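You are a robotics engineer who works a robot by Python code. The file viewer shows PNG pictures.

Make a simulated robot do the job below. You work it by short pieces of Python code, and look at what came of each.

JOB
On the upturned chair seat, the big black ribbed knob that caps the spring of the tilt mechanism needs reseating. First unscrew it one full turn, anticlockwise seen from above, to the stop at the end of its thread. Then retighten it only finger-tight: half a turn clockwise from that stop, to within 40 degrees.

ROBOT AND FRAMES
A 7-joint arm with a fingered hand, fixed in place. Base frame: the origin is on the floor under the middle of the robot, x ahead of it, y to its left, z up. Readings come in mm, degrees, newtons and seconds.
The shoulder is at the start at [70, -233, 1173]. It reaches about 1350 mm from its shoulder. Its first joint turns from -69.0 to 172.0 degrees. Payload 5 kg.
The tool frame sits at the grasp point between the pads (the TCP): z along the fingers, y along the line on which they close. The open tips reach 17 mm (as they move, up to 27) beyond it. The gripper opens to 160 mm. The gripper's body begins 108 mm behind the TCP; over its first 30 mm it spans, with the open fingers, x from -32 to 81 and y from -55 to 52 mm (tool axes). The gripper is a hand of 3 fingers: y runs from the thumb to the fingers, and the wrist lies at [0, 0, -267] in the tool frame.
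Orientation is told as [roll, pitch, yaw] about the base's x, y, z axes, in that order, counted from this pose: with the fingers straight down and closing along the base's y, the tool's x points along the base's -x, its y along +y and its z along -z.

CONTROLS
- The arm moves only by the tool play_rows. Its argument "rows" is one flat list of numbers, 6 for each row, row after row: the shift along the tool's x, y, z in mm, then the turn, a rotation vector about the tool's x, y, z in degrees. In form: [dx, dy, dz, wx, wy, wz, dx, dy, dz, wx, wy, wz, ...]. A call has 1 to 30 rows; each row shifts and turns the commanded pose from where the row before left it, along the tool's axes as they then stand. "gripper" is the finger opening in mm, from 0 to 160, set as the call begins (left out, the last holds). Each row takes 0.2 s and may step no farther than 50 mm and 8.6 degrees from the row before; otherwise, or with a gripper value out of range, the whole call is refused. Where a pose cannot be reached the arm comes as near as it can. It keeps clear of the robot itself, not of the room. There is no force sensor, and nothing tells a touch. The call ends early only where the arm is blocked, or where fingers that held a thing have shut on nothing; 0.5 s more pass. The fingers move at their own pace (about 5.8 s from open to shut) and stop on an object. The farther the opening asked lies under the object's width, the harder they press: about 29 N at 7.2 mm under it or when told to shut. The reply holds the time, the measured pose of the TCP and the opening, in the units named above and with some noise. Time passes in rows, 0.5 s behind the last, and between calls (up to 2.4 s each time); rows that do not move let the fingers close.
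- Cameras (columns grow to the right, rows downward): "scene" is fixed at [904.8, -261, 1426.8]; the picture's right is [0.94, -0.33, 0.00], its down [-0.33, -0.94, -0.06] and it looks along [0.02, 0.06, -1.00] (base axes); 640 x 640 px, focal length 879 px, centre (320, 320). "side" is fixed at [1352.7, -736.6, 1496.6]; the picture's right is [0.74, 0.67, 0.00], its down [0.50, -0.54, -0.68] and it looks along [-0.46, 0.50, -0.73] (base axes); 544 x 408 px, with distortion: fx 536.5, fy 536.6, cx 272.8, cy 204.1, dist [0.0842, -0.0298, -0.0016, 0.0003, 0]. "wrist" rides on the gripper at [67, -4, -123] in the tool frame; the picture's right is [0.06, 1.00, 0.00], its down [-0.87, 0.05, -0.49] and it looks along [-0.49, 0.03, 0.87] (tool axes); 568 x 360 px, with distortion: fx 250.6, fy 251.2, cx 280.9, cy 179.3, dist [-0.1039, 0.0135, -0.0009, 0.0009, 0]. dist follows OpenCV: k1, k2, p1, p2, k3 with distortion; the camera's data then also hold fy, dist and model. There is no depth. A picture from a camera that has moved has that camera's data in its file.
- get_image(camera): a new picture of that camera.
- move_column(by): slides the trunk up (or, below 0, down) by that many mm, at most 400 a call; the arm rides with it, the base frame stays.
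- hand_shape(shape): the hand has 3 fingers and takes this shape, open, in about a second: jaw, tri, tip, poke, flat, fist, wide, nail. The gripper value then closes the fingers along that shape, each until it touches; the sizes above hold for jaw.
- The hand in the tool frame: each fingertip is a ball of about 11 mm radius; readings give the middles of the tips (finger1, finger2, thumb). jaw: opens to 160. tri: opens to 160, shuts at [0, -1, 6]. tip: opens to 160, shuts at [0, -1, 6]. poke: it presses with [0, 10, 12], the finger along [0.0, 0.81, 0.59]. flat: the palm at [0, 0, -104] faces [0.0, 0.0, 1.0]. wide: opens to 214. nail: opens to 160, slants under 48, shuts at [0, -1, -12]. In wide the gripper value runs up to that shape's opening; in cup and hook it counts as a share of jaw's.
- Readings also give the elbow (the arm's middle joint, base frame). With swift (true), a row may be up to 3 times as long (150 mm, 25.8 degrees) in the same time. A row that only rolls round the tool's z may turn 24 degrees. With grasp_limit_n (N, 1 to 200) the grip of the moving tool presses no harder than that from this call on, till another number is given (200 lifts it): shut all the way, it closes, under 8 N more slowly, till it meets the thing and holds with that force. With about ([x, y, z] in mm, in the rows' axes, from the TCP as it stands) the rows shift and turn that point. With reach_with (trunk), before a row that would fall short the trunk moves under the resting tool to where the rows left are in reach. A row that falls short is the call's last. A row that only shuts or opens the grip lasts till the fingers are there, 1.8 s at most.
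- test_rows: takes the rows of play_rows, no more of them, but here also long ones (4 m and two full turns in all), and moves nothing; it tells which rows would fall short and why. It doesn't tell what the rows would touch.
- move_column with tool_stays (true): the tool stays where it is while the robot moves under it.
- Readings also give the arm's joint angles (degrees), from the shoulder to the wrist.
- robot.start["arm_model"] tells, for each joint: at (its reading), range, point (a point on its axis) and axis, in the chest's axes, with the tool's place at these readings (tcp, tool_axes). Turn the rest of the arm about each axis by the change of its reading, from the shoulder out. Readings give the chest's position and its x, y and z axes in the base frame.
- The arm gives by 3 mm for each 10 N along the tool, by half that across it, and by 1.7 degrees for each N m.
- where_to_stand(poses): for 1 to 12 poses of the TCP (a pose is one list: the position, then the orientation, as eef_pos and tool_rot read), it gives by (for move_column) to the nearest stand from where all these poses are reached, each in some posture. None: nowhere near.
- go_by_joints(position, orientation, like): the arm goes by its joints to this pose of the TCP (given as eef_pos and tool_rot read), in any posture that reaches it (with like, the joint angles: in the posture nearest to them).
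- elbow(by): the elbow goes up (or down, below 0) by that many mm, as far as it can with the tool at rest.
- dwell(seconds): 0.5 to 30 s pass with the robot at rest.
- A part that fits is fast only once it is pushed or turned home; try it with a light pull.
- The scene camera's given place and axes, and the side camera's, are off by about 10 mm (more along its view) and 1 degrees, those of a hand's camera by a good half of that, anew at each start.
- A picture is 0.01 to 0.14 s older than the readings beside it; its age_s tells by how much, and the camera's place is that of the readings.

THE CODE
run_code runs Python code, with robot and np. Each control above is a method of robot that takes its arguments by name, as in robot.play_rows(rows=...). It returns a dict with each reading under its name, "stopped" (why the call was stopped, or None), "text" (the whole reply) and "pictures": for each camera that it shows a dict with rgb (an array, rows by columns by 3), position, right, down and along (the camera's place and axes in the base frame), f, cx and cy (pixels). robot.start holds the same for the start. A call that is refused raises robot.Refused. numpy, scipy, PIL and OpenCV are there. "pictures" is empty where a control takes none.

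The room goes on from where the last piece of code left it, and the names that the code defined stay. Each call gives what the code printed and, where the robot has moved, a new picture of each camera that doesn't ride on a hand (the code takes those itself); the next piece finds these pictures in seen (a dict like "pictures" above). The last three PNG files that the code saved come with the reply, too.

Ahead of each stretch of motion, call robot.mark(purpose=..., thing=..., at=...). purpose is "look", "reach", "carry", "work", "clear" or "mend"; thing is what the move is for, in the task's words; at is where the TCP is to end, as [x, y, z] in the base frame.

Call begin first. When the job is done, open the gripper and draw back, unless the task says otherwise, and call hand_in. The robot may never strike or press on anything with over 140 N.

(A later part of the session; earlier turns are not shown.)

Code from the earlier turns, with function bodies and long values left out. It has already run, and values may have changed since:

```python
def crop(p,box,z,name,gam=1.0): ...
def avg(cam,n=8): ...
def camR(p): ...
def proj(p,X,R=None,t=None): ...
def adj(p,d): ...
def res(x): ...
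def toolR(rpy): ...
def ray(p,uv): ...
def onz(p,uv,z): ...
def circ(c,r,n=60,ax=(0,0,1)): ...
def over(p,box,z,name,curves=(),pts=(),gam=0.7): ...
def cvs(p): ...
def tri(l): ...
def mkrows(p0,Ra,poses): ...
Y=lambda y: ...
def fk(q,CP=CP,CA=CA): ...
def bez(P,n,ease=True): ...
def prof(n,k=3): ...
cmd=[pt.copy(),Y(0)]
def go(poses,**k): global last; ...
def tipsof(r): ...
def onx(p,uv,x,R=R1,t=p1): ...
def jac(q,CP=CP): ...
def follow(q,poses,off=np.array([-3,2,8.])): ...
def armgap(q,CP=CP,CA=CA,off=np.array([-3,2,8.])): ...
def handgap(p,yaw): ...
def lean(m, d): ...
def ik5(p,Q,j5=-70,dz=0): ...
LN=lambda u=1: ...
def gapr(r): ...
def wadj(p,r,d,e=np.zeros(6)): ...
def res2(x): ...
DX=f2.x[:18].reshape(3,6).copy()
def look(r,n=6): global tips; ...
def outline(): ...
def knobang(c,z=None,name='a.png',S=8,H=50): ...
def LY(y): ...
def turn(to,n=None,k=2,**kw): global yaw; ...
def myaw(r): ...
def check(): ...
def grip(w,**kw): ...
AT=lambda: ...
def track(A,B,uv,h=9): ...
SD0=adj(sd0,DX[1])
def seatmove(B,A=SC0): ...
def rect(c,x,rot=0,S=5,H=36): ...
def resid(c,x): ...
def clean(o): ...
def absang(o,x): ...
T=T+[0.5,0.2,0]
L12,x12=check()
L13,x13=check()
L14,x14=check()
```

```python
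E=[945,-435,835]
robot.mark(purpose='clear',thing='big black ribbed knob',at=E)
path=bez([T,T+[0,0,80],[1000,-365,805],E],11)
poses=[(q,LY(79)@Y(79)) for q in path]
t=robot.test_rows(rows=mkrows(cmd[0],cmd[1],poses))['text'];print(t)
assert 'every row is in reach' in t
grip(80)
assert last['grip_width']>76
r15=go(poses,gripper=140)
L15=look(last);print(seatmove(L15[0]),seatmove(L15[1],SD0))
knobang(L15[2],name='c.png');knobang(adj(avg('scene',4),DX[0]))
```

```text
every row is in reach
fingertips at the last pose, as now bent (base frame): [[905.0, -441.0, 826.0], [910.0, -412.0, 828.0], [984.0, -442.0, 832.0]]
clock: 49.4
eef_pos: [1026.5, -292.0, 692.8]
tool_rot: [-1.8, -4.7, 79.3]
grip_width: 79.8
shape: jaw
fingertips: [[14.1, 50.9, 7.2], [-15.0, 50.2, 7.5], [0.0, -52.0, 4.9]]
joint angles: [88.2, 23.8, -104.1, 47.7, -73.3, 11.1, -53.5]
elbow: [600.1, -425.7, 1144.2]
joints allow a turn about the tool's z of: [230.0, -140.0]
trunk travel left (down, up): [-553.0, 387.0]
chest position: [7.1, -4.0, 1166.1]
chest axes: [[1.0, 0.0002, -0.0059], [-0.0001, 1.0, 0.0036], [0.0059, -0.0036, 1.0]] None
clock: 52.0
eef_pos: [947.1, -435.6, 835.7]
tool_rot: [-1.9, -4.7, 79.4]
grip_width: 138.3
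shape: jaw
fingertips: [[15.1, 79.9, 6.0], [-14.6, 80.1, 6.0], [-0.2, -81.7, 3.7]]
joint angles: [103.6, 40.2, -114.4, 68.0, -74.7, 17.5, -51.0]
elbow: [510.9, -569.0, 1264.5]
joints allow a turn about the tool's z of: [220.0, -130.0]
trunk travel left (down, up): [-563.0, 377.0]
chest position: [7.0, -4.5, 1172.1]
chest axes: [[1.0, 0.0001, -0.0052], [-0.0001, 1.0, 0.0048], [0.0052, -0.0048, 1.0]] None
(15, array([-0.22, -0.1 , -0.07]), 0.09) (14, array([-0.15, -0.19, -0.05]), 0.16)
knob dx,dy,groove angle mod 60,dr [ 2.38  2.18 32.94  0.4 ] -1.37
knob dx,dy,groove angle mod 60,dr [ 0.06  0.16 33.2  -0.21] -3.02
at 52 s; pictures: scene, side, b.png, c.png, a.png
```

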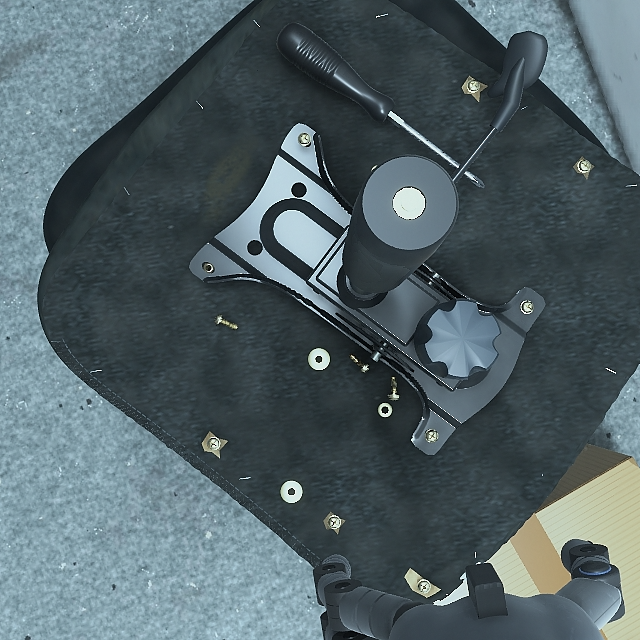

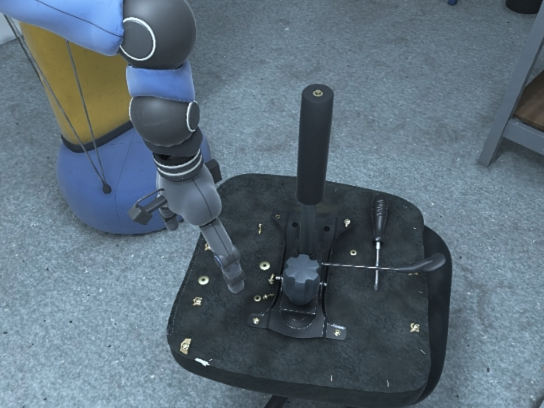

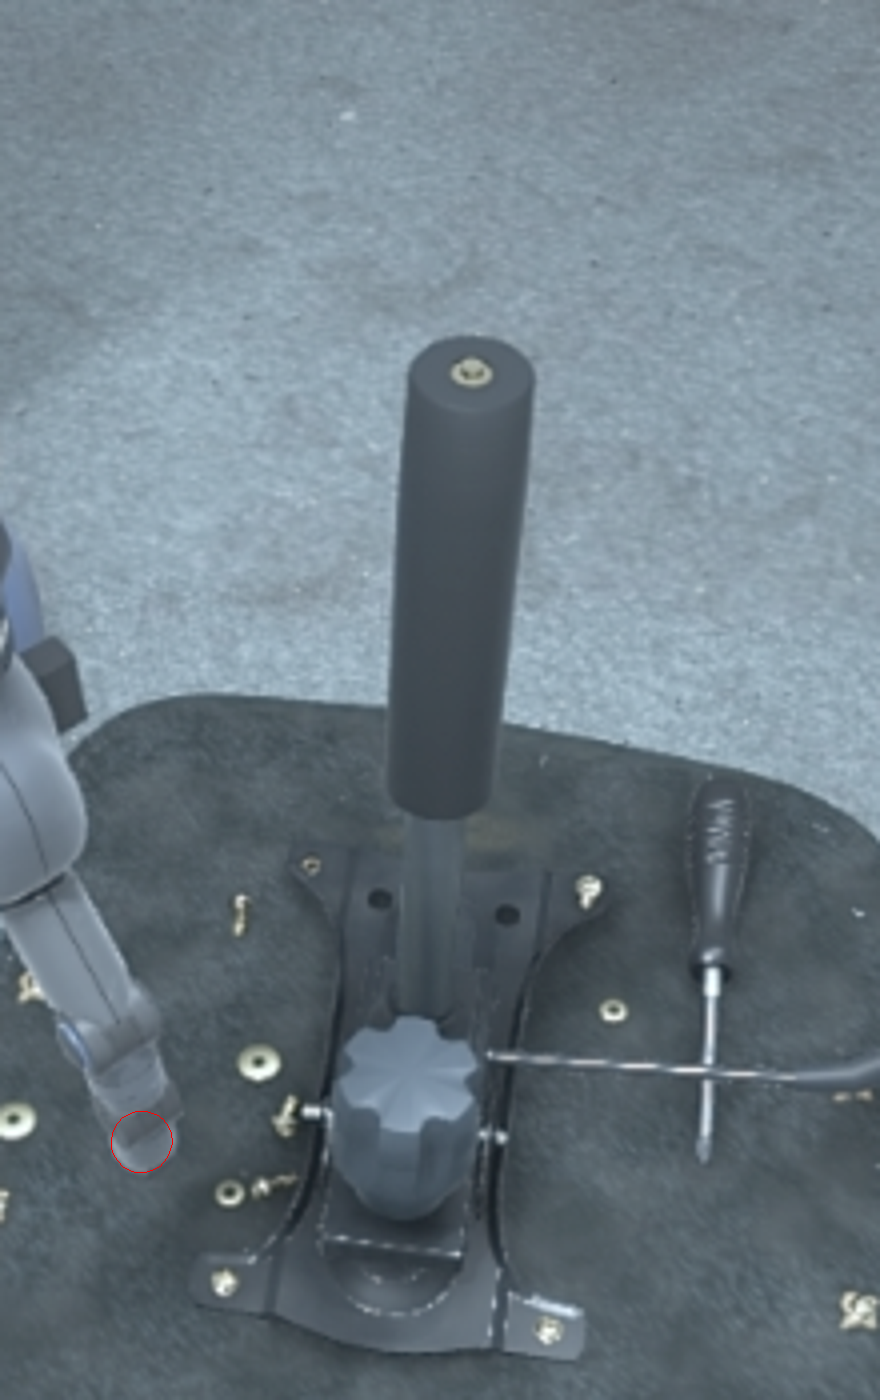

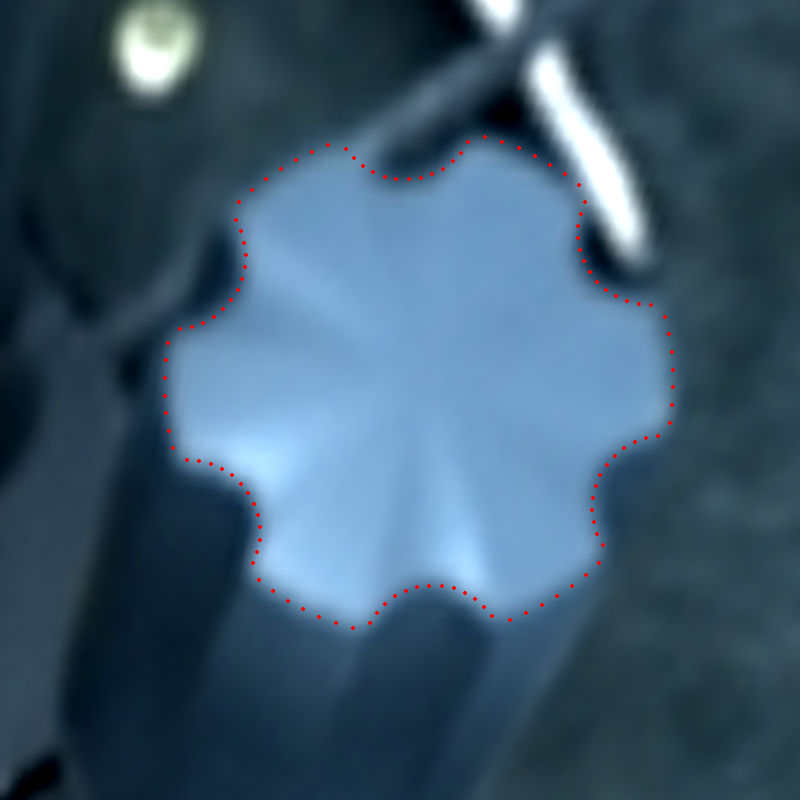

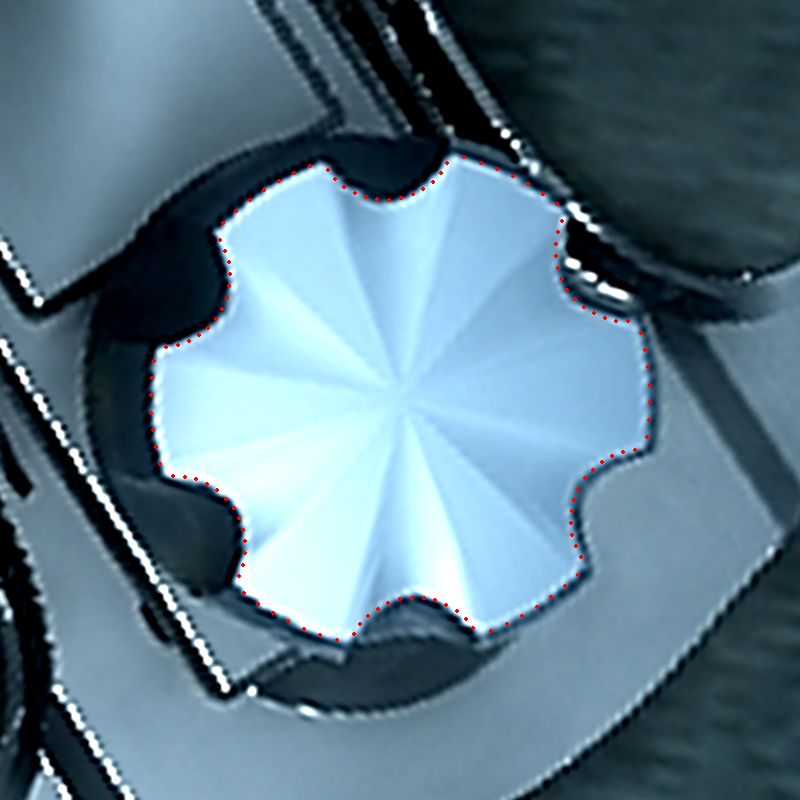

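Request:
hand_in()

```text
Handed in.
```

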